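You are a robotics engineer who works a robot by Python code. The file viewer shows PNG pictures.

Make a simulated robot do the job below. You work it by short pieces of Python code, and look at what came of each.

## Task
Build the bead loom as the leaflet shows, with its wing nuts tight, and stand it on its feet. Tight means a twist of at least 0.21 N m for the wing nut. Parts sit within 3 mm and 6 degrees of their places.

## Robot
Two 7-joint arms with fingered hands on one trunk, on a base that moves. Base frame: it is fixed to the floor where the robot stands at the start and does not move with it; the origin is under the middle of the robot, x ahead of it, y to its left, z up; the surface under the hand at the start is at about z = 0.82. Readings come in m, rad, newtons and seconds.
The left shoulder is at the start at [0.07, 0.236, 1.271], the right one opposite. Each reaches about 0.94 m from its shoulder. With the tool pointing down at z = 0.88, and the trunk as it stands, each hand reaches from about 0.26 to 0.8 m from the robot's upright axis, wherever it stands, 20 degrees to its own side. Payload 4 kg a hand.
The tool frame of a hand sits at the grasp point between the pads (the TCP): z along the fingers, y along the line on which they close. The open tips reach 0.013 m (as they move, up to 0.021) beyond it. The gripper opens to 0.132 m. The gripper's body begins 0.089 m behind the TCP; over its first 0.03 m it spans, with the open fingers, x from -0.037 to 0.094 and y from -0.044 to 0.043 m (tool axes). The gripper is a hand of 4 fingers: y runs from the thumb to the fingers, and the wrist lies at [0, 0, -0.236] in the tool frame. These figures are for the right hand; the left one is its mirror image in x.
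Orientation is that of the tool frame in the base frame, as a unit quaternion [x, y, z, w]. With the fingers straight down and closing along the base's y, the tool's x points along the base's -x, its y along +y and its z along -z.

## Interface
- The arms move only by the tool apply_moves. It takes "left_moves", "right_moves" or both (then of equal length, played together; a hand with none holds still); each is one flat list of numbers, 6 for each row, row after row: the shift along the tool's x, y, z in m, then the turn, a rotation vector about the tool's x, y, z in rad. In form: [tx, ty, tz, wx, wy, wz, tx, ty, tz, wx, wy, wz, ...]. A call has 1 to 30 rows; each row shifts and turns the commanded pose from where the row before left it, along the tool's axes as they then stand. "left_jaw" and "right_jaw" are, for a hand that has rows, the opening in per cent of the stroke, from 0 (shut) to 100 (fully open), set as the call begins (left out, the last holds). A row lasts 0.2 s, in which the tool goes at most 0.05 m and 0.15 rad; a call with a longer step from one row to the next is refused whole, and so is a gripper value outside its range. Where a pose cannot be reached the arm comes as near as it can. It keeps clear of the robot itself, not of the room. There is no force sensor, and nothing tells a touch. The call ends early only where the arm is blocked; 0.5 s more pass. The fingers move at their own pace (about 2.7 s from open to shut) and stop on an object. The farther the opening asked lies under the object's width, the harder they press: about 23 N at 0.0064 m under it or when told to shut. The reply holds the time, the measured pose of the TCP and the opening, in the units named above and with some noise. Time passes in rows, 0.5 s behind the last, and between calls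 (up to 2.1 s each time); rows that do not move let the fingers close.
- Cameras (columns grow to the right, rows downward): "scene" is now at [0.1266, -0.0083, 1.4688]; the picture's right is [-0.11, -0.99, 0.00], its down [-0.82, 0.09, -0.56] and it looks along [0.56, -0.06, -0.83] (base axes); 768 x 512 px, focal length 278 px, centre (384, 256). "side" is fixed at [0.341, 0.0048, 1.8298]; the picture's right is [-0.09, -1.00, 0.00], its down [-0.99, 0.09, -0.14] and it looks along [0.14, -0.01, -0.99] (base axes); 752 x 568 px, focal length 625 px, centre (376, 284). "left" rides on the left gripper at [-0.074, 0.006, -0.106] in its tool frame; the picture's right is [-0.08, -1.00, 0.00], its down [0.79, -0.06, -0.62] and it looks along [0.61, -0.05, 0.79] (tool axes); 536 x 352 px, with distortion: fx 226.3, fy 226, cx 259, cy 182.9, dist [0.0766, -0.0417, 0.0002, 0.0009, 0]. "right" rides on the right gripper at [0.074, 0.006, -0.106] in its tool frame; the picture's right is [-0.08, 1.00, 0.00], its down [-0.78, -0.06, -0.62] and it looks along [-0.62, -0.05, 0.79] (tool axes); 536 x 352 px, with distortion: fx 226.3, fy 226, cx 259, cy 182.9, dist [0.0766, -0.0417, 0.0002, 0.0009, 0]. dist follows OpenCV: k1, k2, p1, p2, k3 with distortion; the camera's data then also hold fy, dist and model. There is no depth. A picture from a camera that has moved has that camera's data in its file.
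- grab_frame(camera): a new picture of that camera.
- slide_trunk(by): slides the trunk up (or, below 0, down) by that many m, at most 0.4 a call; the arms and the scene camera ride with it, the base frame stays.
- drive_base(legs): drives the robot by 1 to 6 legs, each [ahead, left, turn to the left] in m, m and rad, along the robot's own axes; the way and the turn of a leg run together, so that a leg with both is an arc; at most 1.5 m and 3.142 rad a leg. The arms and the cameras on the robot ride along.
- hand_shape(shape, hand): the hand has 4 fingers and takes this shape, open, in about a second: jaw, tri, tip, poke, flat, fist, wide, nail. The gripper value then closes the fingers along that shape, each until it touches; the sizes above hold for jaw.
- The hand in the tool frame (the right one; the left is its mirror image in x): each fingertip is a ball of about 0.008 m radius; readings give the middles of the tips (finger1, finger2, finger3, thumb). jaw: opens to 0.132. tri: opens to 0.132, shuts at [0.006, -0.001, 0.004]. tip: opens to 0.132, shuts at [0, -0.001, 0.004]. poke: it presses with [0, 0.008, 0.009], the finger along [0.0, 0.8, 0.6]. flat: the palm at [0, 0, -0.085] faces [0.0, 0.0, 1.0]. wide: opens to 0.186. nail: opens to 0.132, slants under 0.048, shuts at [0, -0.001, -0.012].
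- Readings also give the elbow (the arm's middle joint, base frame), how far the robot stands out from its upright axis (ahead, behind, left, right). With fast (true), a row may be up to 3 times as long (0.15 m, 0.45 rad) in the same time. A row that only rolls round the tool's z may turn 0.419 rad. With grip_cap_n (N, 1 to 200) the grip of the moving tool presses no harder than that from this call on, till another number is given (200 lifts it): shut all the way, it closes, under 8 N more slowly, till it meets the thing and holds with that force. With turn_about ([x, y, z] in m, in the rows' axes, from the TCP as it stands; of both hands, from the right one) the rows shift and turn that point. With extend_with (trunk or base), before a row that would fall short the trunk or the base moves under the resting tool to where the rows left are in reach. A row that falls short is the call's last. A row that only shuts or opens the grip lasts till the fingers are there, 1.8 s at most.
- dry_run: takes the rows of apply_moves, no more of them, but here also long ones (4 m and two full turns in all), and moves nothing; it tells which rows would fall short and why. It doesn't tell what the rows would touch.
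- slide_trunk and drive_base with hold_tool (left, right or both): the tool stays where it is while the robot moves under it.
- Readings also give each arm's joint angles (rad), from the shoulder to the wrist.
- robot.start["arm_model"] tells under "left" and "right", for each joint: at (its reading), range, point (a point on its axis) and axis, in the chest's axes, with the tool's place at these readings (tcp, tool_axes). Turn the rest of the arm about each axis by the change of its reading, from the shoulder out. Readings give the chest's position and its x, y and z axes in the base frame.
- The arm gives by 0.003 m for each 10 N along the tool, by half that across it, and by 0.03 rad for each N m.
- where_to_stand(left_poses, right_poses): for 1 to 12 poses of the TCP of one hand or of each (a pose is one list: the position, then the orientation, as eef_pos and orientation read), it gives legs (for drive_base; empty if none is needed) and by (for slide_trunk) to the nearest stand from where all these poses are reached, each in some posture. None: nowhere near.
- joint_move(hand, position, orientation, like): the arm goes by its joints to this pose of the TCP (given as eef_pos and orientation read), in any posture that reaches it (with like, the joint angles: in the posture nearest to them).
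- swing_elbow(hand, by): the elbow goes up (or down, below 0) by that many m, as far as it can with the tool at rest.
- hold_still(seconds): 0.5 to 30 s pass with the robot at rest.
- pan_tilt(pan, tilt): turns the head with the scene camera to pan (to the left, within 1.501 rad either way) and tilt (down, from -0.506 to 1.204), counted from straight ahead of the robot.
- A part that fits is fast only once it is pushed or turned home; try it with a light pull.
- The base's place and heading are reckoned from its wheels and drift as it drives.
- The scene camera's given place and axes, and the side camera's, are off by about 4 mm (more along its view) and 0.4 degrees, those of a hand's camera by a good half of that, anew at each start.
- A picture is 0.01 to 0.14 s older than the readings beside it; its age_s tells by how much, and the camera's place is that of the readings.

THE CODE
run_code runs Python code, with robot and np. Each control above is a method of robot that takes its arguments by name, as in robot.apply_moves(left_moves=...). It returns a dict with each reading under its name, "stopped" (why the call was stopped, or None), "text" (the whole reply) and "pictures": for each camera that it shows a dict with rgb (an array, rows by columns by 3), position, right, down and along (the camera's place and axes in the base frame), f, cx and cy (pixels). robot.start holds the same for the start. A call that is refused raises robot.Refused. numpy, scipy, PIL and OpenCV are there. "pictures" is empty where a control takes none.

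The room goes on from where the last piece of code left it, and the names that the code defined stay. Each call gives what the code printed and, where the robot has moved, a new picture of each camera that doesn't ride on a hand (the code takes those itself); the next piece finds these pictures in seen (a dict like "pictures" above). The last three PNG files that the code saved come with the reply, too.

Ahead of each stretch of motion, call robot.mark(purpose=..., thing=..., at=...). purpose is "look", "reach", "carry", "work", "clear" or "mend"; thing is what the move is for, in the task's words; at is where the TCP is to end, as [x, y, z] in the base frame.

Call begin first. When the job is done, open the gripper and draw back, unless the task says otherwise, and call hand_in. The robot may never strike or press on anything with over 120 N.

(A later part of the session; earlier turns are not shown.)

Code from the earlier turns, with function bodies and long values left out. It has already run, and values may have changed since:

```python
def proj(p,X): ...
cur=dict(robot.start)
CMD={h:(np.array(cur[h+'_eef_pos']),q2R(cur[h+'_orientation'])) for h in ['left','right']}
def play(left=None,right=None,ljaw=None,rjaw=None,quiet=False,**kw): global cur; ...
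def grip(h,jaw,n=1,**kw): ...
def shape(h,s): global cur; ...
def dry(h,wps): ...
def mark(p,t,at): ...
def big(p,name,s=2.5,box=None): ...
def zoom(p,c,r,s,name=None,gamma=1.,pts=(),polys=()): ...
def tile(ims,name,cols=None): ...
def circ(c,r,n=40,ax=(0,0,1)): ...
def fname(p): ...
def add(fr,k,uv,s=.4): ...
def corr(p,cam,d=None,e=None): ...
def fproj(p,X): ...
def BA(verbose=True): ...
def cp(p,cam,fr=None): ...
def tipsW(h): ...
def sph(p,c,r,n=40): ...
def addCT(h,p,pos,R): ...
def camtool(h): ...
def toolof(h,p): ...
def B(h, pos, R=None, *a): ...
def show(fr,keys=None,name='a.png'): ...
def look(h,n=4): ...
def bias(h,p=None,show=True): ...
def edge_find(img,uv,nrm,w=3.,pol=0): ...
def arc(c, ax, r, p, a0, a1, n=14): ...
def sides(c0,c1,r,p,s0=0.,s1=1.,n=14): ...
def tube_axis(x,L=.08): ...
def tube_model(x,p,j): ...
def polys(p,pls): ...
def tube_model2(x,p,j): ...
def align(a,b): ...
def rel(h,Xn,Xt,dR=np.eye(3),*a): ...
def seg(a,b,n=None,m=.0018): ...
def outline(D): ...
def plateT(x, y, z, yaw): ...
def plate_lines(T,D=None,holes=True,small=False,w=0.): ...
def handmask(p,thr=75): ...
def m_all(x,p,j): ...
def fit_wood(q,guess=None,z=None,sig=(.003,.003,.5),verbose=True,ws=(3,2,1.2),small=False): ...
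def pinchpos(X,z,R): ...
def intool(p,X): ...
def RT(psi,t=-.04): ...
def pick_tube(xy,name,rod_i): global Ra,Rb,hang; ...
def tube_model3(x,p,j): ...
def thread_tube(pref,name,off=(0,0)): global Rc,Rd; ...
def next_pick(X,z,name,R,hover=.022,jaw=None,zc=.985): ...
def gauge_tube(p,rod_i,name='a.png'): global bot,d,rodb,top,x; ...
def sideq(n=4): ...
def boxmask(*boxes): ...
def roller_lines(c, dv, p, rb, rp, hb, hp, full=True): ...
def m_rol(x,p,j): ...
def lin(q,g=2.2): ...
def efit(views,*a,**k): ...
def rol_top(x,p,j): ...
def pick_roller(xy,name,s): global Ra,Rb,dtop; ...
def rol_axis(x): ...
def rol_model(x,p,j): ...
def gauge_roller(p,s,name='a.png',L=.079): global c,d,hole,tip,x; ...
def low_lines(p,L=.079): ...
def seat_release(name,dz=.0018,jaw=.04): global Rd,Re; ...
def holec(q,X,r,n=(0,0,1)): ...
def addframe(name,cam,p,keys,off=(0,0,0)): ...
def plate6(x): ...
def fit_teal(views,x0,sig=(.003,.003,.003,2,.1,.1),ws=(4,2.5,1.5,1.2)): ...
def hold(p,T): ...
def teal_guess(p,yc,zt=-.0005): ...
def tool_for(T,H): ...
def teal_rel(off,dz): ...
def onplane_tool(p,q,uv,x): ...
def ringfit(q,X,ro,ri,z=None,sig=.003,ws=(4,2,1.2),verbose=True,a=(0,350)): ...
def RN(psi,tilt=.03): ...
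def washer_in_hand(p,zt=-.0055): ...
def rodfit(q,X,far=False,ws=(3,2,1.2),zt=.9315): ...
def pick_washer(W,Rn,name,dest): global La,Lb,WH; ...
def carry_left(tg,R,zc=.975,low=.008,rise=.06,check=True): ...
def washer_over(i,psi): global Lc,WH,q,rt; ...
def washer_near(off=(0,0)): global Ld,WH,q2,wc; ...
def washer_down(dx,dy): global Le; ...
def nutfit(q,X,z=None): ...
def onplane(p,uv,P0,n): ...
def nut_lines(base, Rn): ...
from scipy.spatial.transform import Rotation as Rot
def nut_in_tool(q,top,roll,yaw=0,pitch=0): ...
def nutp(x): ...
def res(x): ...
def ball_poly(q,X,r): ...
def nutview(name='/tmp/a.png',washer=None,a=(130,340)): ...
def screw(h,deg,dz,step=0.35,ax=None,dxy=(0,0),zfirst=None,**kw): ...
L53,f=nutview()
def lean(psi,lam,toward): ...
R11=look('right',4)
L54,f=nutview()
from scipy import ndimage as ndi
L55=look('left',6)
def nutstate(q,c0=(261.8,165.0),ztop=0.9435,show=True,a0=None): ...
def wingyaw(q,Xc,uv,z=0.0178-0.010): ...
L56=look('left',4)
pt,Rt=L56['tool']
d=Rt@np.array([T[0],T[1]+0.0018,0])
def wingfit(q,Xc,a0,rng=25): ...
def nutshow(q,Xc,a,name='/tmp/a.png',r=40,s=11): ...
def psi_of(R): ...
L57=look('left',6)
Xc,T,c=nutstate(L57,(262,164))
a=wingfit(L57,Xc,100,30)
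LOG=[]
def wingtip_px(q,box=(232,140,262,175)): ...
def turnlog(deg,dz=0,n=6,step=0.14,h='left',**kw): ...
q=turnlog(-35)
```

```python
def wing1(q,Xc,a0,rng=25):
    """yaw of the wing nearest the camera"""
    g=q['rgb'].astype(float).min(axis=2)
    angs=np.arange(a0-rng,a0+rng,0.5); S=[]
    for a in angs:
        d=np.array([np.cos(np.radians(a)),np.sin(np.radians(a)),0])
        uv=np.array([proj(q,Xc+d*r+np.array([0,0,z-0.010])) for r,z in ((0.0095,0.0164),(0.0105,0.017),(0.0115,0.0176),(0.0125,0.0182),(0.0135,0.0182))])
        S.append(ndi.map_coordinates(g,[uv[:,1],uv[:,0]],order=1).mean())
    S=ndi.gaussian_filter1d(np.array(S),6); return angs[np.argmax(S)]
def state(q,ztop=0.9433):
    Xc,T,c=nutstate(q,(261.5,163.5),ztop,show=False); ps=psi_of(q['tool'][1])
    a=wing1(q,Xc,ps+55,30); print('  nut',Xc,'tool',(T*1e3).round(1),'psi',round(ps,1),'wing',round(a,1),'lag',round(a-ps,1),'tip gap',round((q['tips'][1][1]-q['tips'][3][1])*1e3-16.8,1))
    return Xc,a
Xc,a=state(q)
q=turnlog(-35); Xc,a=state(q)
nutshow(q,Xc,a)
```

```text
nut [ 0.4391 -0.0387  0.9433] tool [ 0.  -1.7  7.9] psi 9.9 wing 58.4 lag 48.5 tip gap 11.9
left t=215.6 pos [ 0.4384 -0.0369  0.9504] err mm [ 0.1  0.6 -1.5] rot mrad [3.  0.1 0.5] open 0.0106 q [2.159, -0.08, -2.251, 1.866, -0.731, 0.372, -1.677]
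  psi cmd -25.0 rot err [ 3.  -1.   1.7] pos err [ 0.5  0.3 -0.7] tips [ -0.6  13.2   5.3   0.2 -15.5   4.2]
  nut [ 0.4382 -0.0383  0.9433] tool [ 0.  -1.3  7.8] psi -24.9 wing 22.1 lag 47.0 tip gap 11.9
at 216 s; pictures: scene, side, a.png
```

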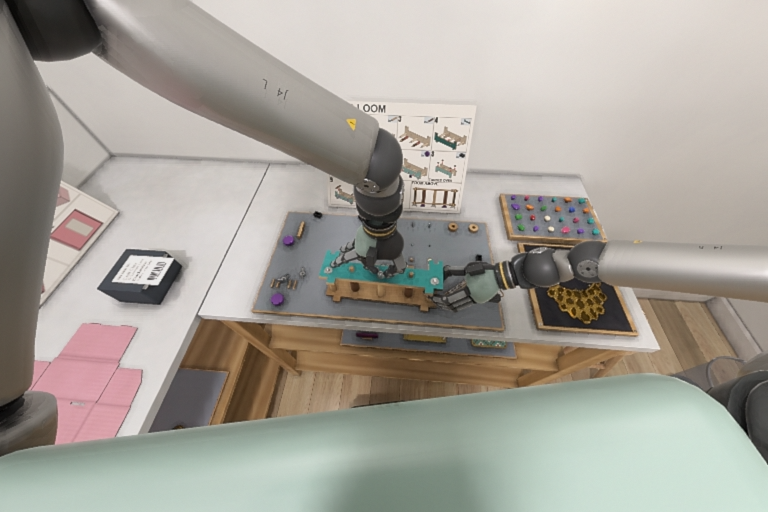

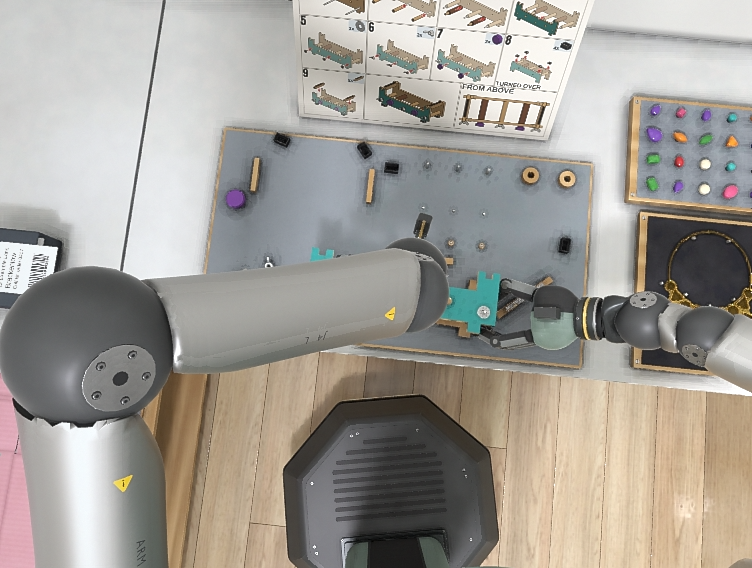

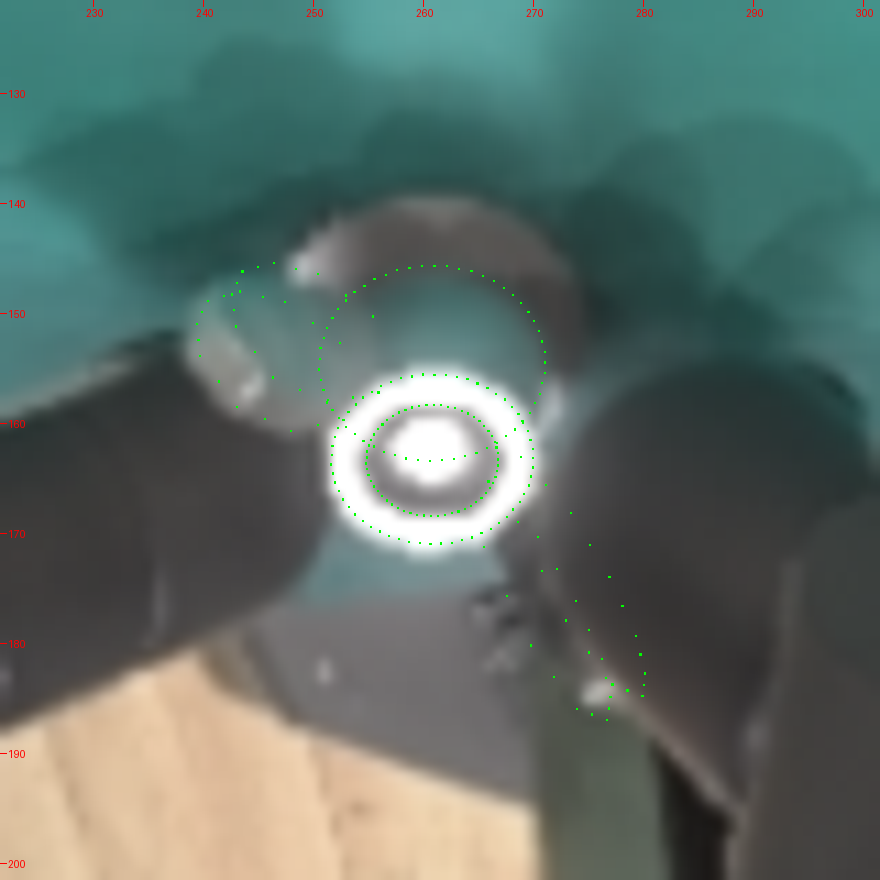

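```python
q=turnlog(-33); Xc,a=state(q)
if a-psi_of(q['tool'][1])<53:
    q=turnlog(-33); Xc,a=state(q)
nutshow(q,Xc,a)
```

```text
left t=217.1 pos [ 0.4381 -0.0383  0.9509] err mm [-0.2 -0.8 -1. ] rot mrad [ 3.5  3.9 -1.1] open 0.0106 q [2.182, -0.098, -2.279, 1.868, -0.686, 0.387, -2.238]
  psi cmd -58.0 rot err [ 3.9  3.9 -0.9] pos err [-0.1 -0.  -0.4] tips [ -0.4  14.1   4.7   0.2 -15.5   4.2]
  nut [ 0.4377 -0.0381  0.9433] tool [-0.2 -0.8  8.1] psi -58.0 wing -9.5 lag 48.5 tip gap 12.8
left t=218.5 pos [ 0.438 -0.038  0.951] err mm [-0.3 -0.5 -0.9] rot mrad [ 6.2  1.2 -1.1] open 0.0107 q [2.206, -0.119, -2.307, 1.873, -0.644, 0.394, -2.794]
  psi cmd -91.0 rot err [ 6.1  0.9 -0.8] pos err [ 0.2  0.7 -0.6] tips [ -0.4  14.1   4.7   0.2 -15.5   4.2]
  nut [ 0.4379 -0.0368  0.9433] tool [-0.1 -0.7  8. ] psi -91.0 wing -42.0 lag 49.0 tip gap 12.8
at 219 s; pictures: scene, side, a.png
```

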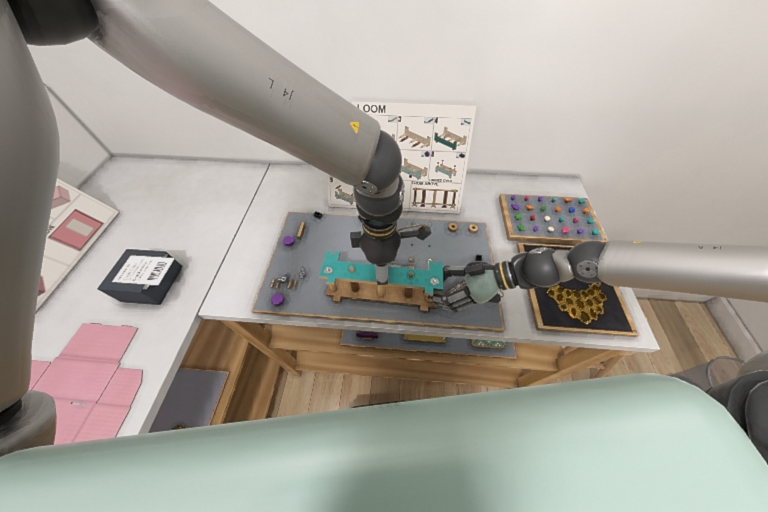

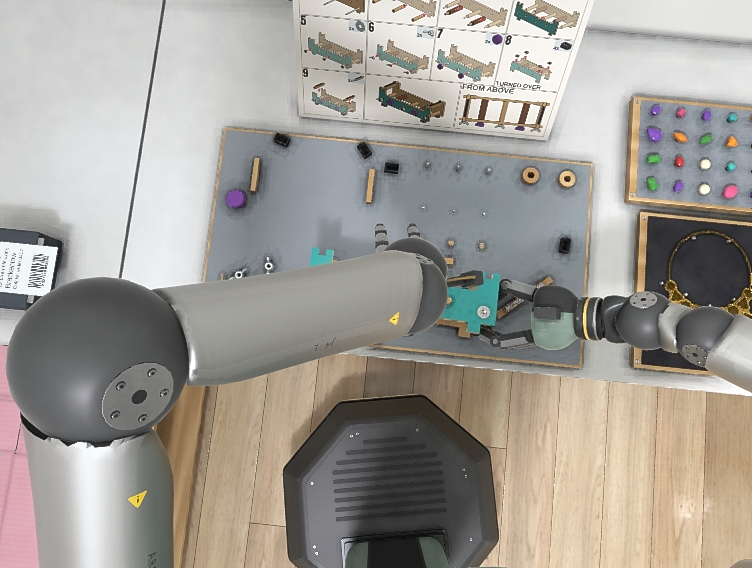

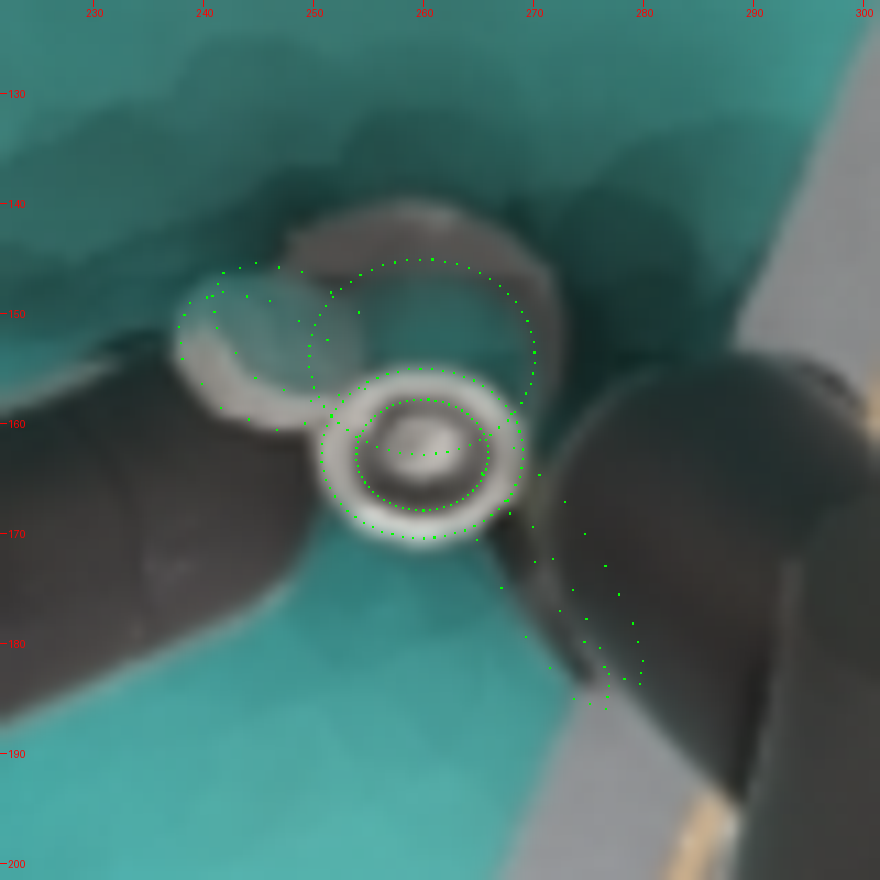

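```python
def roll(h,degs):
    """pure rolls about the tool's z; degs = list of steps, negative = clockwise from above"""
    p0,R=CMD[h]; ps=[]
    for d in degs:
        R=R@Rot.from_euler('z',-d,degrees=True).as_matrix(); ps.append((p0.copy(),R))
    return ps
def after(h='left',n=6):
    q=look(h,n); pt,Rt=q['tool']; Rc=q['cmd'][1]; ye=Rot.from_matrix(Rt@Rc.T).as_rotvec()*1e3
    print('  psi cmd',round(psi_of(Rc),1),'rot err',ye.round(1),'pos err',((pt-q['cmd'][0])*1e3).round(1),'tips',(q['tips'][[1,3]].ravel()*1e3).round(1))
    LOG.append(q); return q
r=play(left=roll('left',[14,22,23.5,23.5,23.5,23.5,23.5,23,18,10]),ljaw=0.042)
q=after(); Xc,T,c=nutstate(q,(261.5,163.5),0.943); a=wingfit(q,Xc,138,25); print(a)
nutshow(q,Xc,a)
```

```text
left t=220.9 pos [ 0.4385 -0.0384  0.9512] err mm [ 0.2 -0.9 -0.7] rot mrad [ 3.3  1.8 -0. ] open 0.0401 q [1.841, 0.08, -1.885, 1.801, -1.227, 0.195, 0.552]
  psi cmd -246.5 rot err [2.7 1.4 0.9] pos err [ 0.4 -0.1 -0.1] tips [ -0.5  28.9   4.8   0.1 -29.9   3.9]
ring px [262.2  162.74] r 9.45 world [ 0.4408 -0.0368  0.943 ] tool mm [ 0.14 -2.11  8.75] | hand rot err mrad [2.7 1.4 0.9] pos err [ 0.4 -0.1 -0.1] tips [ -0.5  28.9   4.8   0.1 -29.9   3.9]
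140.5
at 221 s; pictures: scene, side, a.png
```

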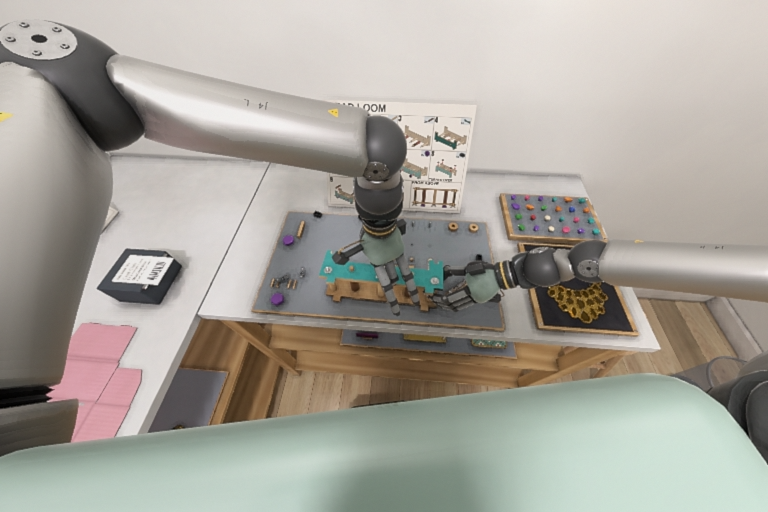

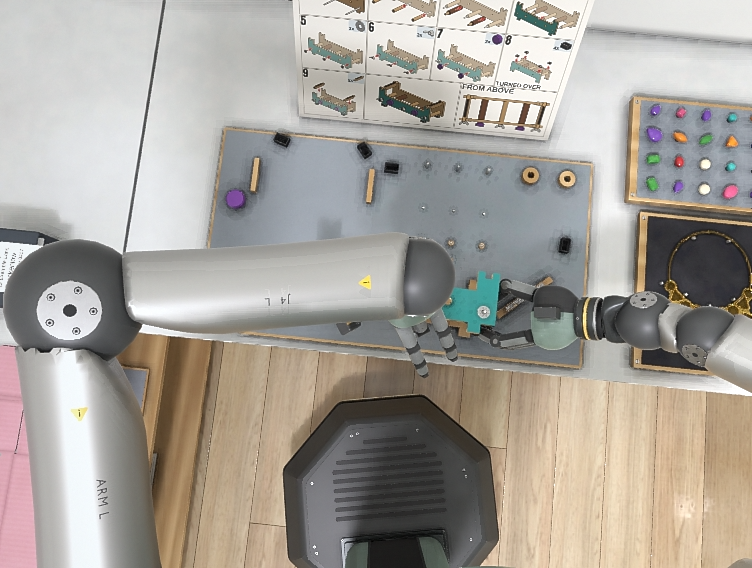

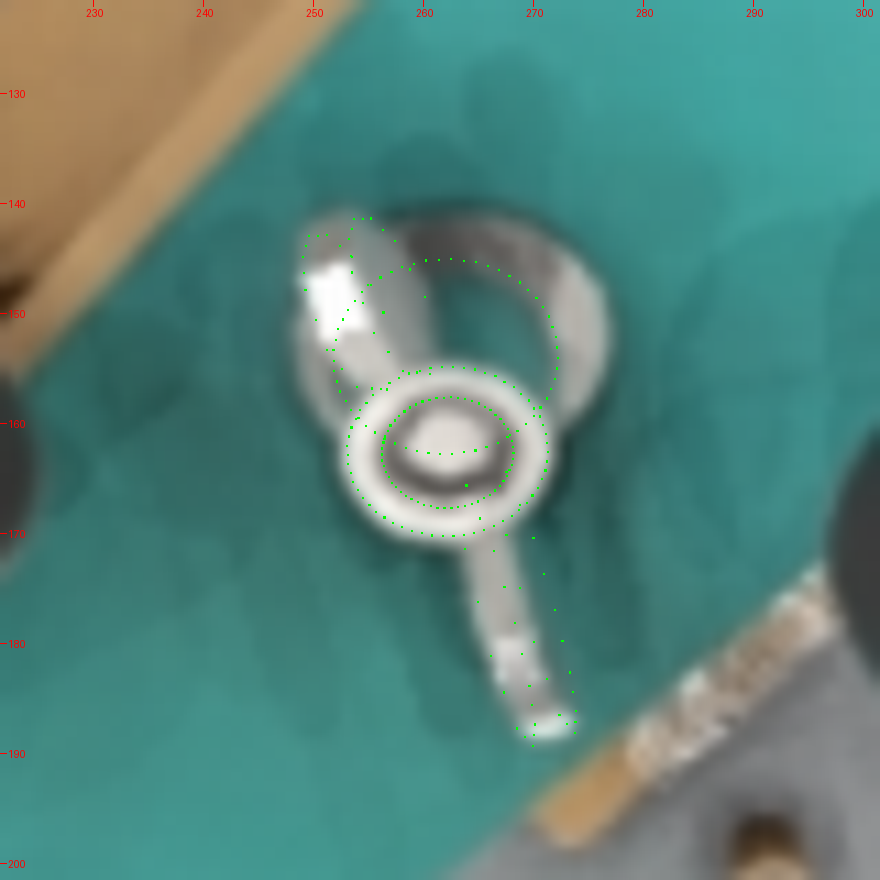

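```python
def lagof(q):
    Xc,a=state(q); return ((a-psi_of(q['tool'][1]))+180)%360-180,Xc,a
r=play(left=roll('left',[-2,-3,-5,-10,-14,-14,-10]),ljaw=0.012)
q=after(); lag,Xc,a=lagof(q)
ims=[nutshow(q,Xc,a,None,s=8)]
for k in range(3):
    if lag>53: break
    r=play(left=roll('left',[-9,-13,-13,-10])); q=after(); lag,Xc,a=lagof(q); ims.append(nutshow(q,Xc,a,None,s=8))
tile(ims,'/tmp/a.png',2)
```

```text
left t=222.8 pos [ 0.4377 -0.0369  0.9517] err mm [-0.6  0.6 -0.2] rot mrad [ 3.3  0.4 -5.8] open 0.0083 q [1.941, 0.047, -1.997, 1.822, -1.091, 0.257, -0.419]
  psi cmd 55.5 rot err [ 2.1 -0.  -5.1] pos err [-0.3  0.7 -0.2] tips [  0.4   8.5   2.8  -0.5 -11.2   3.2]
  nut [ 0.4373 -0.0357  0.9433] tool [-0.5  1.3  8.4] psi 55.2 wing 80.2 lag 25.0 tip gap 2.9
left t=224.1 pos [ 0.4386 -0.0386  0.9502] err mm [ 0.3 -1.1 -1.7] rot mrad [-1.6  3.  -5.2] open 0.0102 q [2.007, 0.017, -2.075, 1.838, -0.983, 0.295, -1.166]
  psi cmd 10.5 rot err [-0.8  2.4 -3.9] pos err [ 0.3 -0.2 -0.5] tips [ -0.1  13.5   4.5  -0.3 -14.6   3.4]
  nut [ 0.4389 -0.0389  0.9433] tool [-0.  -1.2  8. ] psi 10.3 wing 56.8 lag 46.5 tip gap 11.3
left t=225.3 pos [ 0.4386 -0.0385  0.9506] err mm [ 0.3 -1.  -1.3] rot mrad [ 5.6  3.9 -3. ] open 0.0103 q [2.091, -0.037, -2.173, 1.848, -0.85, 0.344, -1.895]
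  psi cmd -34.5 rot err [ 6.1  1.5 -2.6] pos err [ 0.6  0.2 -0.9] tips [ -0.1  13.5   4.5  -0.3 -14.6   3.4]
  nut [ 0.4384 -0.0383  0.9433] tool [-0.2 -1.2  7.7] psi -34.6 wing 11.9 lag 46.5 tip gap 11.3
left t=226.4 pos [ 0.4385 -0.0385  0.9505] err mm [ 0.2 -1.  -1.4] rot mrad [ 6.7 -3.9 -0.9] open 0.0104 q [2.178, -0.098, -2.276, 1.868, -0.693, 0.379, -2.615]
  psi cmd -79.5 rot err [ 5.4 -3.6 -1.1] pos err [-0.1  0.2 -0.9] tips [  0.2  14.1   6.    0.  -15.    4.3]
  nut [ 0.4372 -0.0377  0.9433] tool [-0.2 -1.2  7.7] psi -79.6 wing -33.1 lag 46.5 tip gap 12.3
at 226 s; pictures: scene, side, a.png
```

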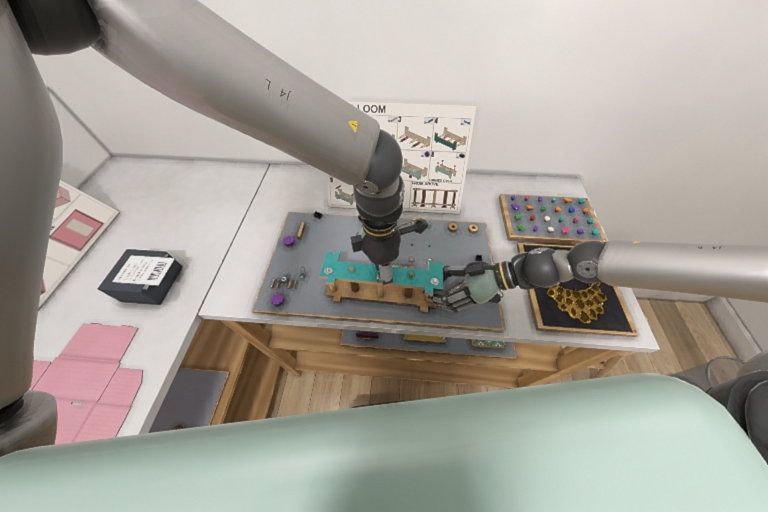

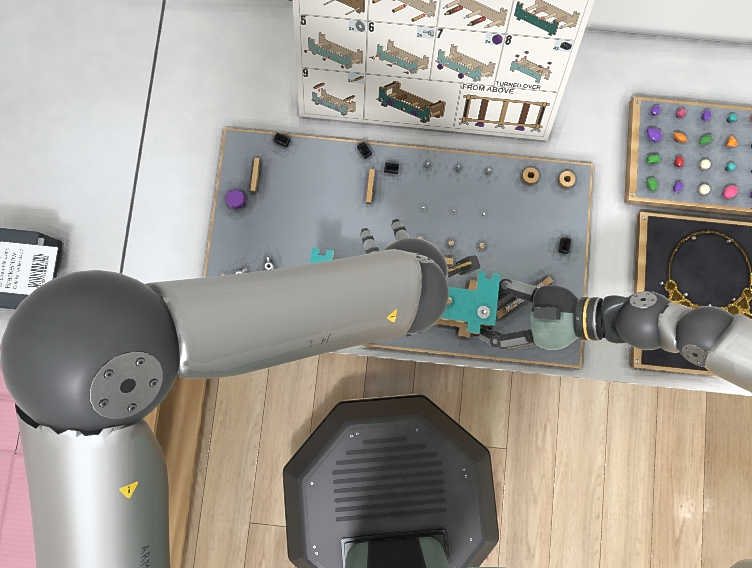

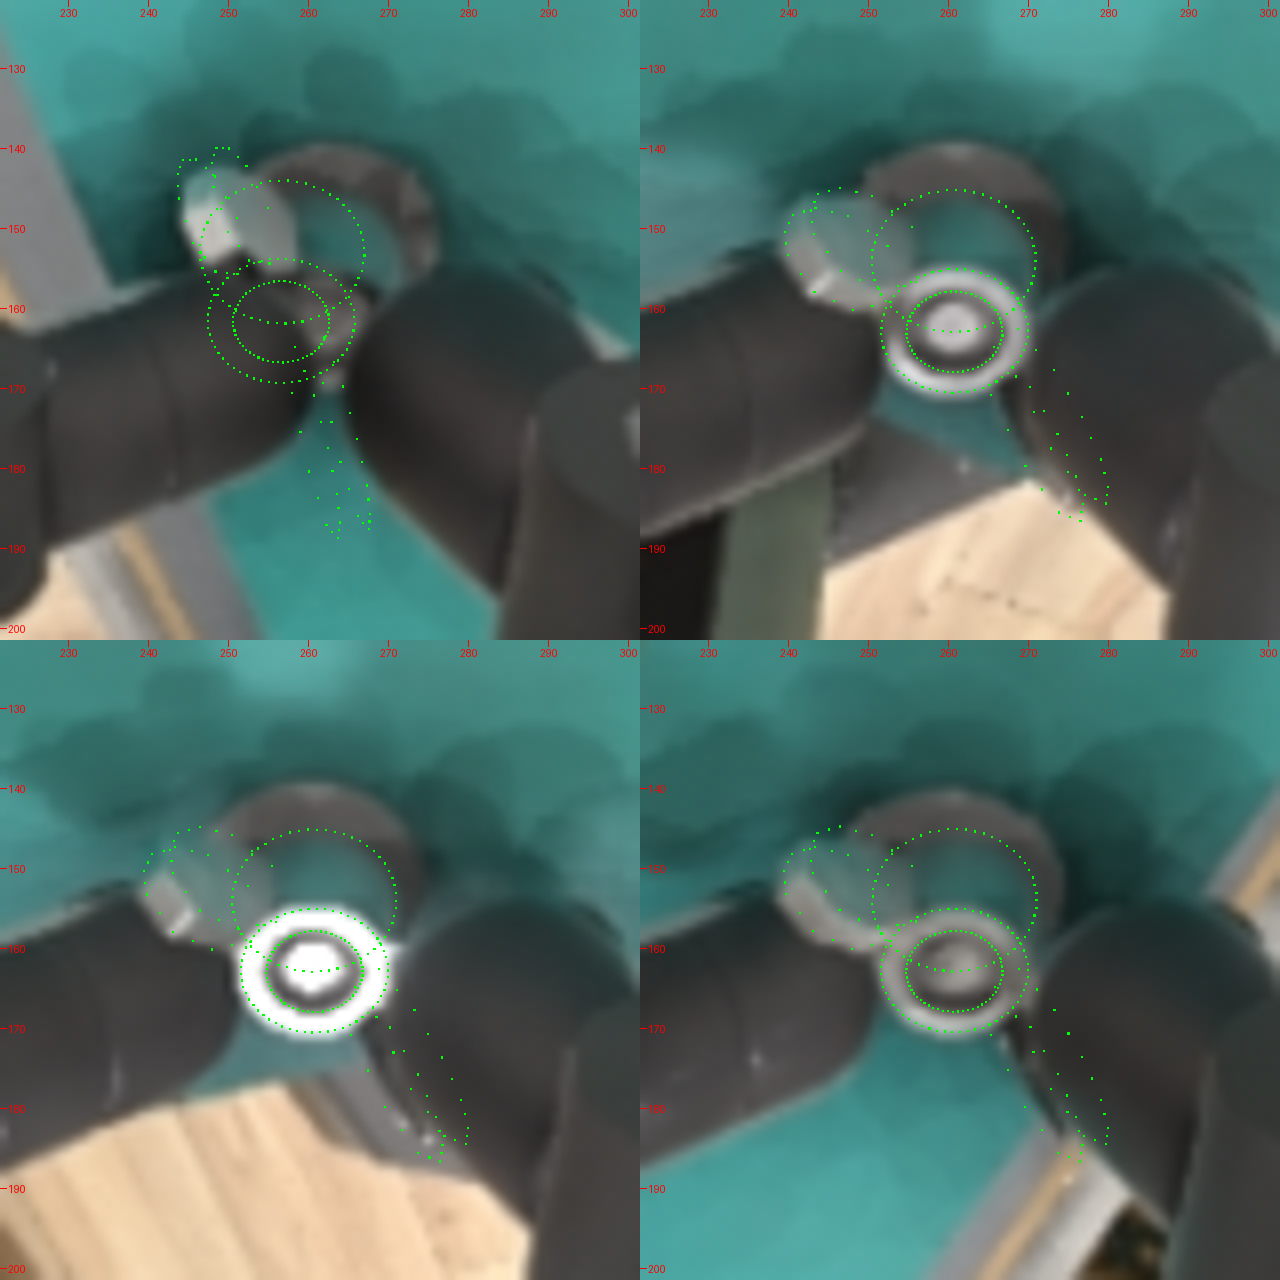

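```python
def prof(q,c):
    g=q['rgb'].astype(float); 
    rr=np.arange(-28,12,0.1)
    P=np.mean([[ndi.map_coordinates(g[...,k],[c[1]+rr,np.full_like(rr,c[0]+dx)],order=3) for k in range(3)] for dx in (-1.5,-0.75,0,0.75,1.5)],axis=0)
    return rr,P
ims=[]
for i,q in enumerate([L53,L54,L56]+LOG):
    Xc,T,c=nutstate(q,(261.5,163.5),0.9433,show=False)
    rr,P=prof(q,c); red=P[0]-0.0*P[1]
    d=np.gradient(red); m=(rr>-27)&(rr<-19); e1=rr[m][np.argmax(d[m])]
    m=(rr>-19)&(rr<-13); e2=rr[m][np.argmin(d[m])]
    m=(rr>-4.6)&(rr<-1.5); e3=rr[m][np.argmax(d[m])]
    m=(rr>0)&(rr<3.6); e4=rr[m][np.argmin(d[m])]
    print(i,'psi',round(psi_of(q['tool'][1])),'c',c.round(2),'washer edge',round(e1,1),'hub base',round(e2,1),'rod top',round(e3,1),round(e4,1),round((e3+e4)/2,2))
tile([zoom(LOG[0],(261,156),20,18),zoom(LOG[6],(261,156),20,18),zoom(LOG[1],(261,156),20,18),zoom(LOG[7],(261,156),20,18)],'/tmp/a.png',2)
```

```text
0 psi -155 c [262.25 165.44] washer edge -22.1 hub base -16.7 rod top -3.5 1.8 -0.85
1 psi -155 c [261.89 164.35] washer edge -22.7 hub base -16.7 rod top -3.7 1.5 -1.1
2 psi -265 c [260.83 162.96] washer edge -22.5 hub base -19.0 rod top -4.0 1.6 -1.2
Traceback (most recent call last):
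  File "code109", line 9, in <module>
    Xc,T,c=nutstate(q,(261.5,163.5),0.9433,show=False)
           ~~~~~~~~^^^^^^^^^^^^^^^^^^^^^^^^^^^^^^^^^^^
  File "code101", line 3, in nutstate
    g=q['rgb'].astype(float).min(axis=2)
      ~^^^^^^^
TypeError: tuple indices must be integers or slices, not str
at 226 s; pictures: none, as the robot has not moved
```

```python
PICS=[q for q in LOG if isinstance(q,dict) and 'rgb' in q]
def heights(q):
    Xc,T,c=nutstate(q,(261.5,163.5),0.9433,show=False)
    rr,P=prof(q,c); red=P[0]
    d=np.gradient(red); m=(rr>-27)&(rr<-19); e1=rr[m][np.argmax(d[m])]
    m=(rr>-19)&(rr<-13); e2=rr[m][np.argmin(d[m])]
    m=(rr>-4.6)&(rr<-1.5); e3=rr[m][np.argmax(d[m])]
    m=(rr>0)&(rr<3.6); e4=rr[m][np.argmin(d[m])]
    print('psi',round(psi_of(q['tool'][1])),'c',c.round(2),'washer edge',round(e1,1),'hub base',round(e2,1),'rod top',round(e3,1),round(e4,1),round((e3+e4)/2,2))
for q in [L53,L54,L56]+PICS: heights(q)
tile([zoom(PICS[0],(261,156),20,18),zoom(PICS[6],(261,156),20,18),zoom(PICS[1],(261,156),20,18),zoom(PICS[7],(261,156),20,18)],'/tmp/a.png',2)
```

```text
psi -155 c [262.25 165.44] washer edge -22.1 hub base -16.7 rod top -3.5 1.8 -0.85
psi -155 c [261.89 164.35] washer edge -22.7 hub base -16.7 rod top -3.7 1.5 -1.1
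psi -265 c [260.83 162.96] washer edge -22.5 hub base -19.0 rod top -4.0 1.6 -1.2
psi 10 c [261.46 163.44] washer edge -24.0 hub base -16.7 rod top -3.8 1.7 -1.05
psi -25 c [260.81 163.45] washer edge -24.1 hub base -16.2 rod top -3.8 2.1 -0.85
psi -58 c [260.08 162.77] washer edge -23.7 hub base -16.5 rod top -3.4 1.9 -0.75
psi -91 c [259.89 162.94] washer edge -23.1 hub base -16.6 rod top -3.4 1.8 -0.8
psi -246 c [262.2  162.74] washer edge -21.8 hub base -16.6 rod top -3.5 1.9 -0.8
psi 55 c [256.65 161.82] washer edge -21.1 hub base -18.9 rod top -4.1 0.6 -1.75
psi 10 c [260.81 163.06] washer edge -23.7 hub base -16.8 rod top -3.5 2.3 -0.6
psi -35 c [260.81 163.03] washer edge -23.6 hub base -16.9 rod top -3.5 2.5 -0.5
psi -80 c [260.8 163. ] washer edge -22.7 hub base -16.7 rod top -3.1 2.5 -0.3
at 226 s; pictures: a.png
```

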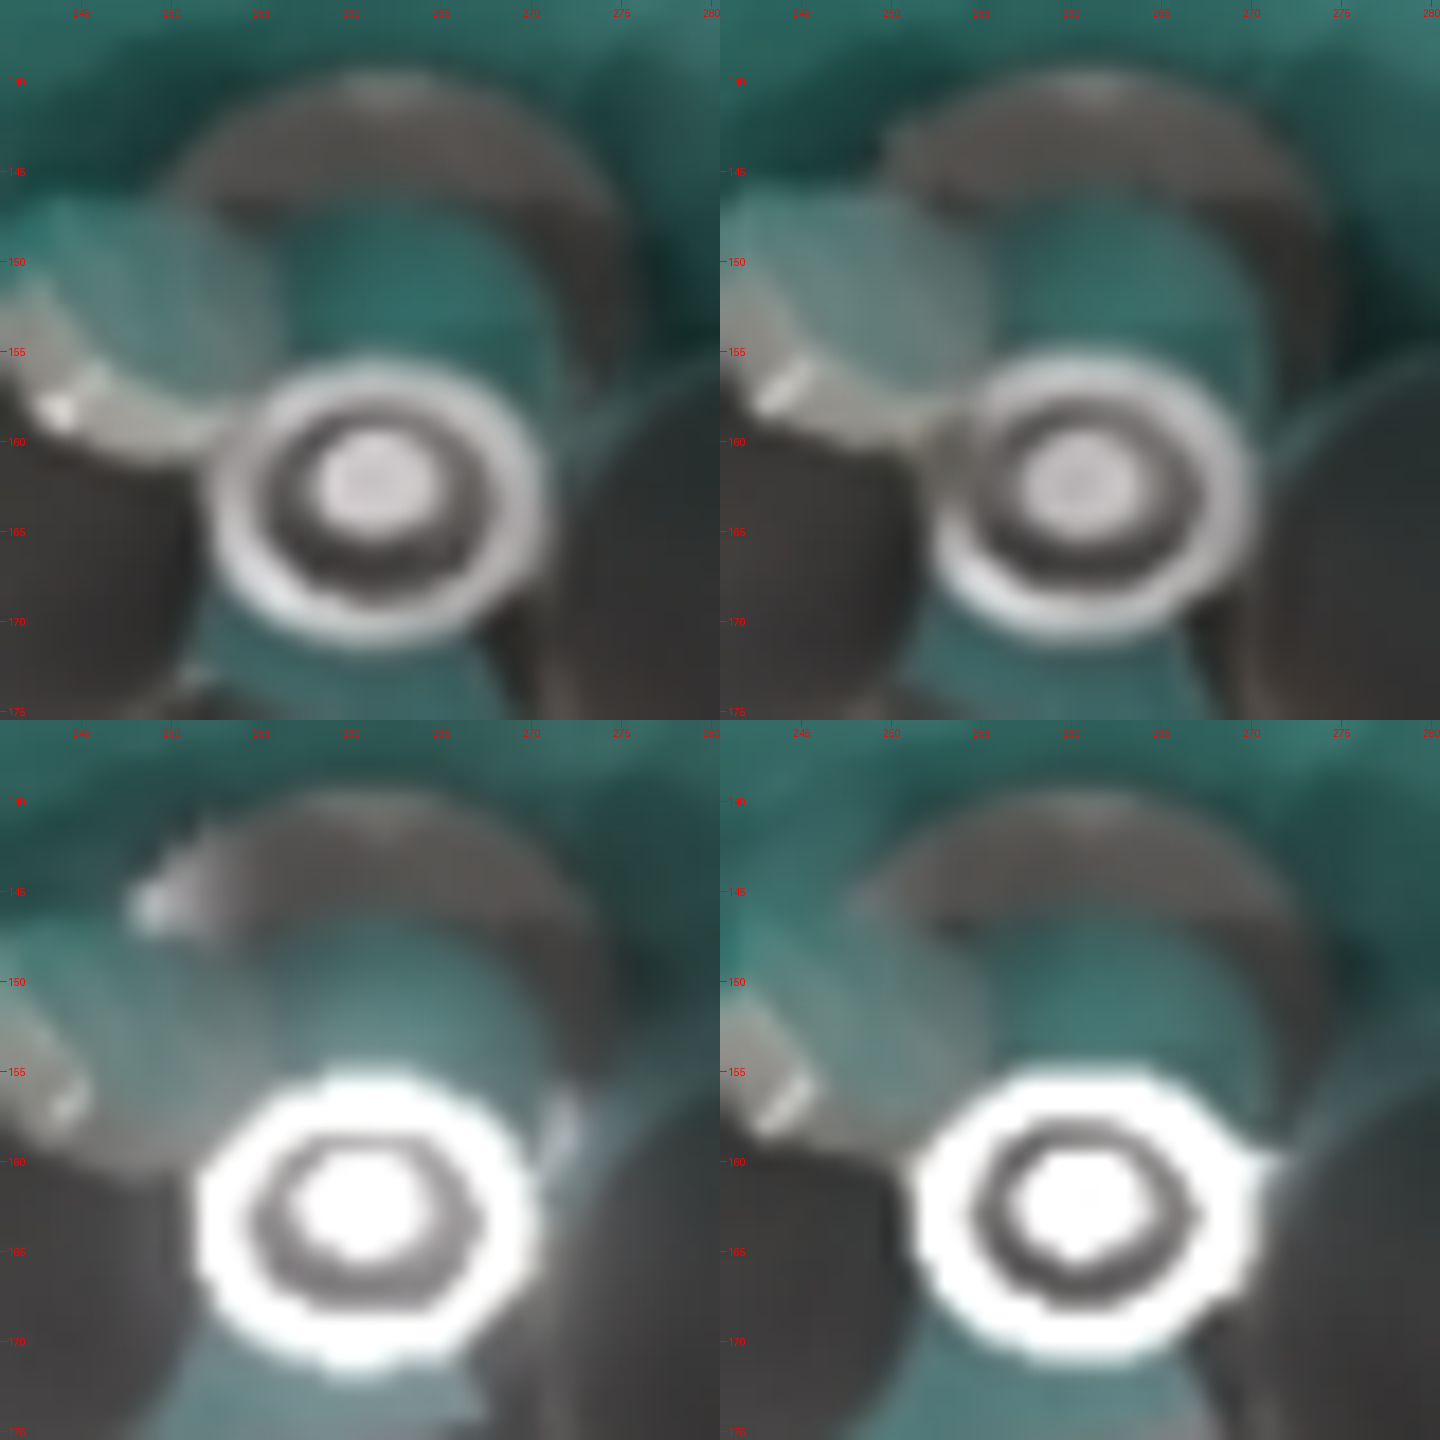

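```python
def after(h='left',n=6):
    q=look(h,n); pt,Rt=q['tool']; Rc=q['cmd'][1]; ye=Rot.from_matrix(Rt@Rc.T).as_rotvec()*1e3
    print('  psi cmd',round(psi_of(Rc),1),'rot err',ye.round(1),'pos err',((pt-q['cmd'][0])*1e3).round(1),'tips',(q['tips'][[1,3]].ravel()*1e3).round(1))
    PICS.append(q); return q
def steps(total,mx=23.5,first=0.6,last=0.55):
    s=np.sign(total); t=abs(total)
    n=max(1,int(np.ceil(t/mx+ (2-first-last))))
    w=np.ones(n)
    if n>2: w[0]=first; w[-1]=last
    return list(s*t*w/w.sum())
def back(h='left',deg=204):
    return play(**{h:roll(h,steps(deg)),h[0]+'jaw':0.042},quiet=True)
r=back(deg=204)
q=after(); Xc,T,c=nutstate(q,(261.5,163.5),0.9425); heights(q)
r=play(left=roll('left',[-2,-3,-6,-13,-16,-16,-13]),ljaw=0.013,quiet=True)
q=after(); ims=[zoom(q,(262,162),40,8)]
lag=0
for k in range(3):
    if lag>52: break
    r=play(left=roll('left',[-12,-20,-14]),quiet=True); q=after(); lag,Xc,a=lagof(q); heights(q); ims.append(nutshow(q,Xc,a,None,s=8))
tile(ims,'/tmp/a.png',2)
```

```text
psi cmd -235.5 rot err [1.  2.3 0.2] pos err [ 0.1  0.2 -0.6] tips [ -0.4  29.1   6.   -0.4 -29.9   4.2]
ring px [261.91 163.53] r 9.37 world [ 0.4405 -0.0369  0.9425] tool mm [ 0.84 -1.95  8.82] | hand rot err mrad [1.  2.3 0.2] pos err [ 0.1  0.2 -0.6] tips [ -0.4  29.1   6.   -0.4 -29.9   4.2]
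psi -235 c [261.91 163.53] washer edge -21.0 hub base -17.1 rod top -3.1 2.2 -0.45
  psi cmd 55.5 rot err [ 5.6 -1.7 -3.7] pos err [ 1.1  0.5 -0.2] tips [  0.4   7.4   3.7   0.  -10.    0.3]
  psi cmd 9.5 rot err [-1.6  3.9 -2.6] pos err [-0.3  0.  -0.5] tips [ -0.4  15.6   6.2   0.1 -18.7   3.5]
  nut [ 0.4389 -0.0387  0.9433] tool [-0.6 -1.3  8.1] psi 9.4 wing 64.9 lag 55.5 tip gap 17.5
psi 9 c [261.1  162.14] washer edge -23.6 hub base -16.9 rod top -3.0 2.5 -0.25
at 232 s; pictures: scene, side, a.png
```

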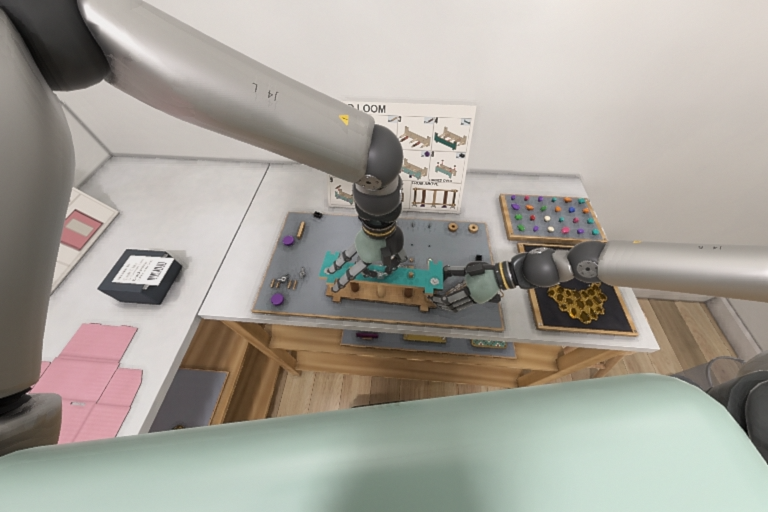

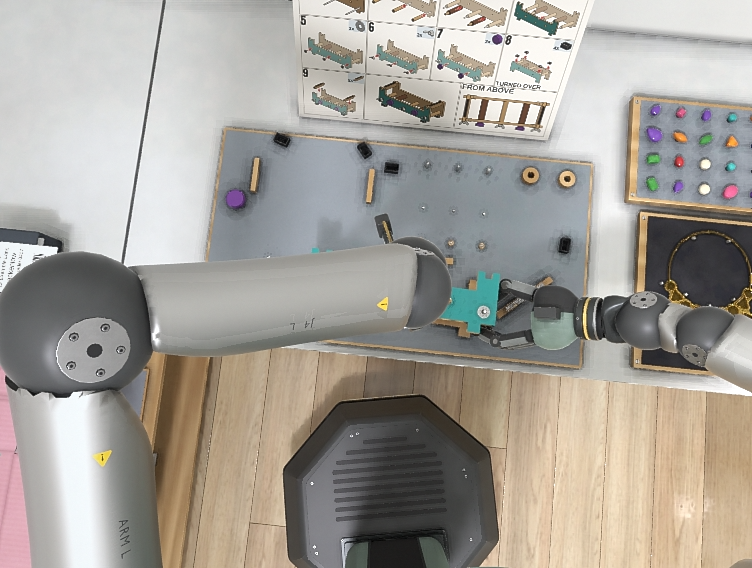

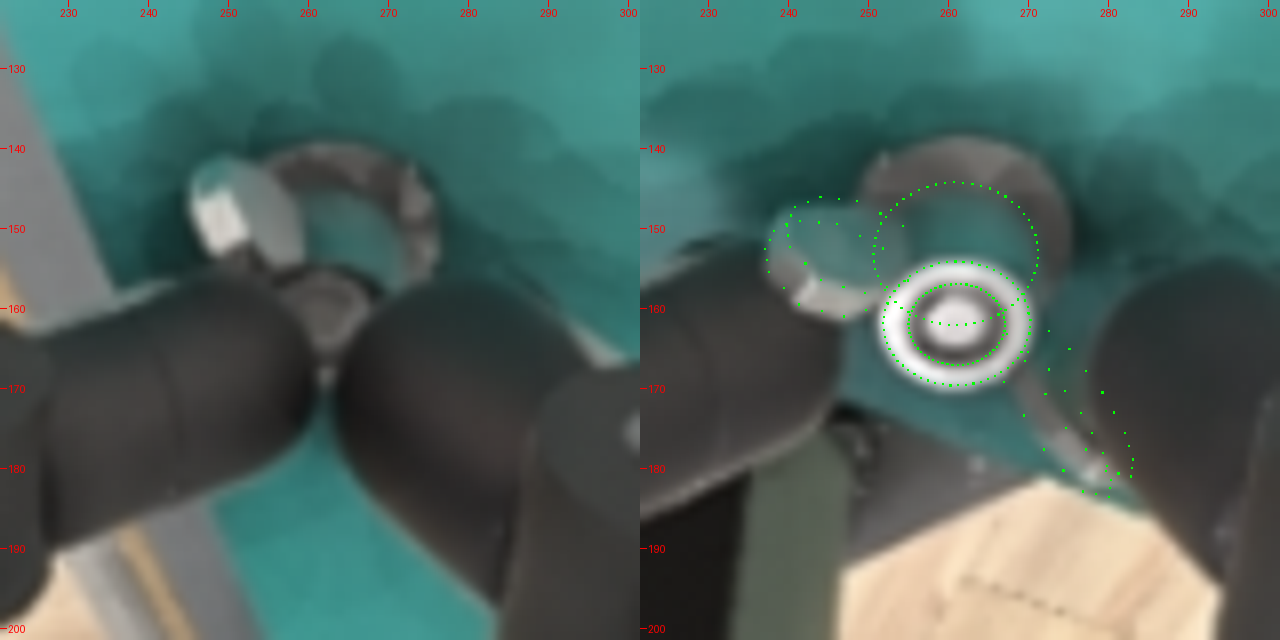

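```python
print(cur['text'])
r=play(left=roll('left',[-8,-12,-10])); q=after(); lag,Xc,a=lagof(q); heights(q); nutshow(q,Xc,a,'/tmp/a.png',s=8)
```

```text
t: 232.0
left_eef_pos: [0.4383, -0.038, 0.9514]
left_orientation: [-0.082, 0.997, 0.0, -0.001]
left_opening: 0.0142
left_shape: tip
left_fingertips: [[-0.0228, 0.1027, -0.0115], [-0.0004, 0.0156, 0.0062], [0.0231, 0.1022, -0.0116], [0.0001, -0.0187, 0.0035]]
left_joint angles: [2.066, -0.014, -2.147, 1.85, -0.885, 0.328, -1.145]
left_elbow: [0.3866, 0.2047, 1.4212]
right_eef_pos: [0.4123, -0.1587, 0.882]
right_orientation: [-0.564, 0.674, 0.305, 0.366]
right_opening: 0.0071
right_shape: jaw
right_fingertips: [[0.0231, 0.0114, 0.0045], [0.0003, 0.0131, 0.0055], [-0.022, 0.0113, 0.0058], [-0.0002, -0.013, 0.0042]]
right_joint angles: [1.424, 1.292, -2.152, 2.066, -0.199, 0.332, -0.738]
right_elbow: [0.189, -0.561, 1.2353]
left joints allow a turn about the tool's z of: [2.094, -4.189]
trunk travel left (down, up): [-0.75, 0.19]
robot x, y, heading: [0.0014, 0.0018, 0.002]
stands out: [0.539, 0.288, 0.302, 0.642]
chest position: [0.0046, -0.0026, 1.27]
chest axes: [[1.0, 0.0, -0.0032], [0.0, 1.0, 0.002], [0.0032, -0.002, 1.0]]
head pan, tilt: [-0.112, 0.97]
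left t=233.1 pos [ 0.4383 -0.0384  0.9514] err mm [-0.  -0.9 -0.5] rot mrad [ 4.5  0.5 -0.3] open 0.0136 q [2.115, -0.049, -2.204, 1.857, -0.803, 0.353, -1.632]
  psi cmd -20.5 rot err [ 1.8  1.  -0.5] pos err [ 0.3  0.1 -0.8] tips [ -0.8  15.1   4.6  -0.2 -16.    3.7]
  nut [ 0.4387 -0.0383  0.9433] tool [-0.5 -0.8  7.8] psi -20.5 wing 30.5 lag 51.0 tip gap 14.3
psi -21 c [260.33 162.53] washer edge -23.2 hub base -19.0 rod top -3.0 2.9 -0.05
at 233 s; pictures: scene, side, a.png
```

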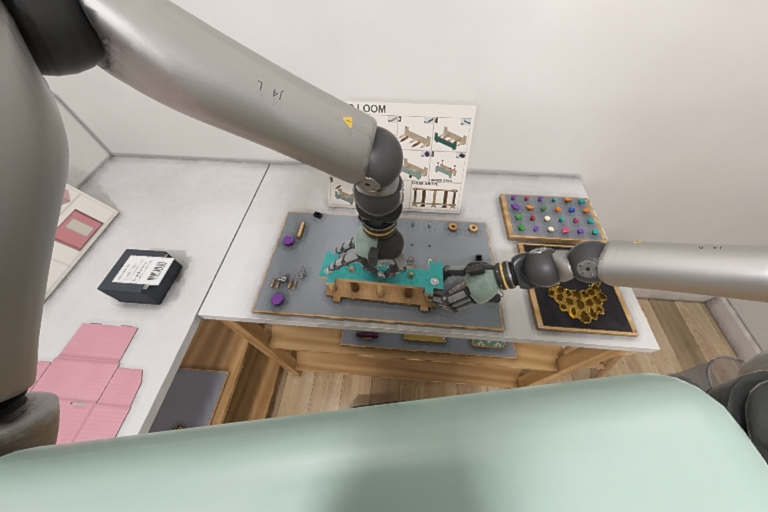

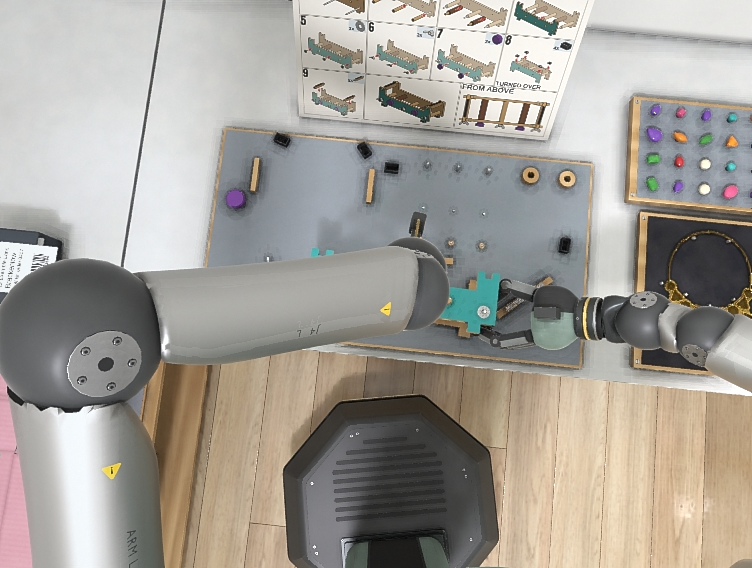

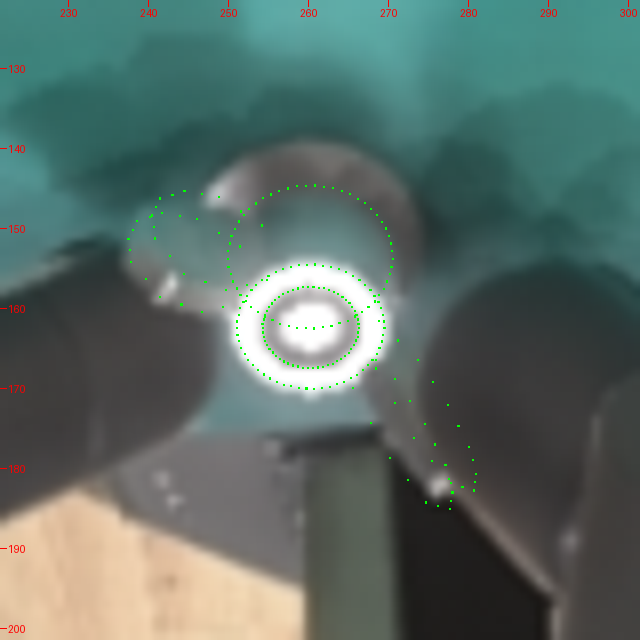

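```python
R12=look('right',4); print(R12['tips'])
tile([zoom(R11,(260,160),88,4),zoom(R12,(260,160),88,4)],'/tmp/a.png',2)
```

```text
[[ 0.0231  0.0114  0.0045]
 [ 0.0003  0.0131  0.0055]
 [-0.022   0.0113  0.0058]
 [-0.0002 -0.013   0.0042]]
at 233 s; pictures: a.png
```

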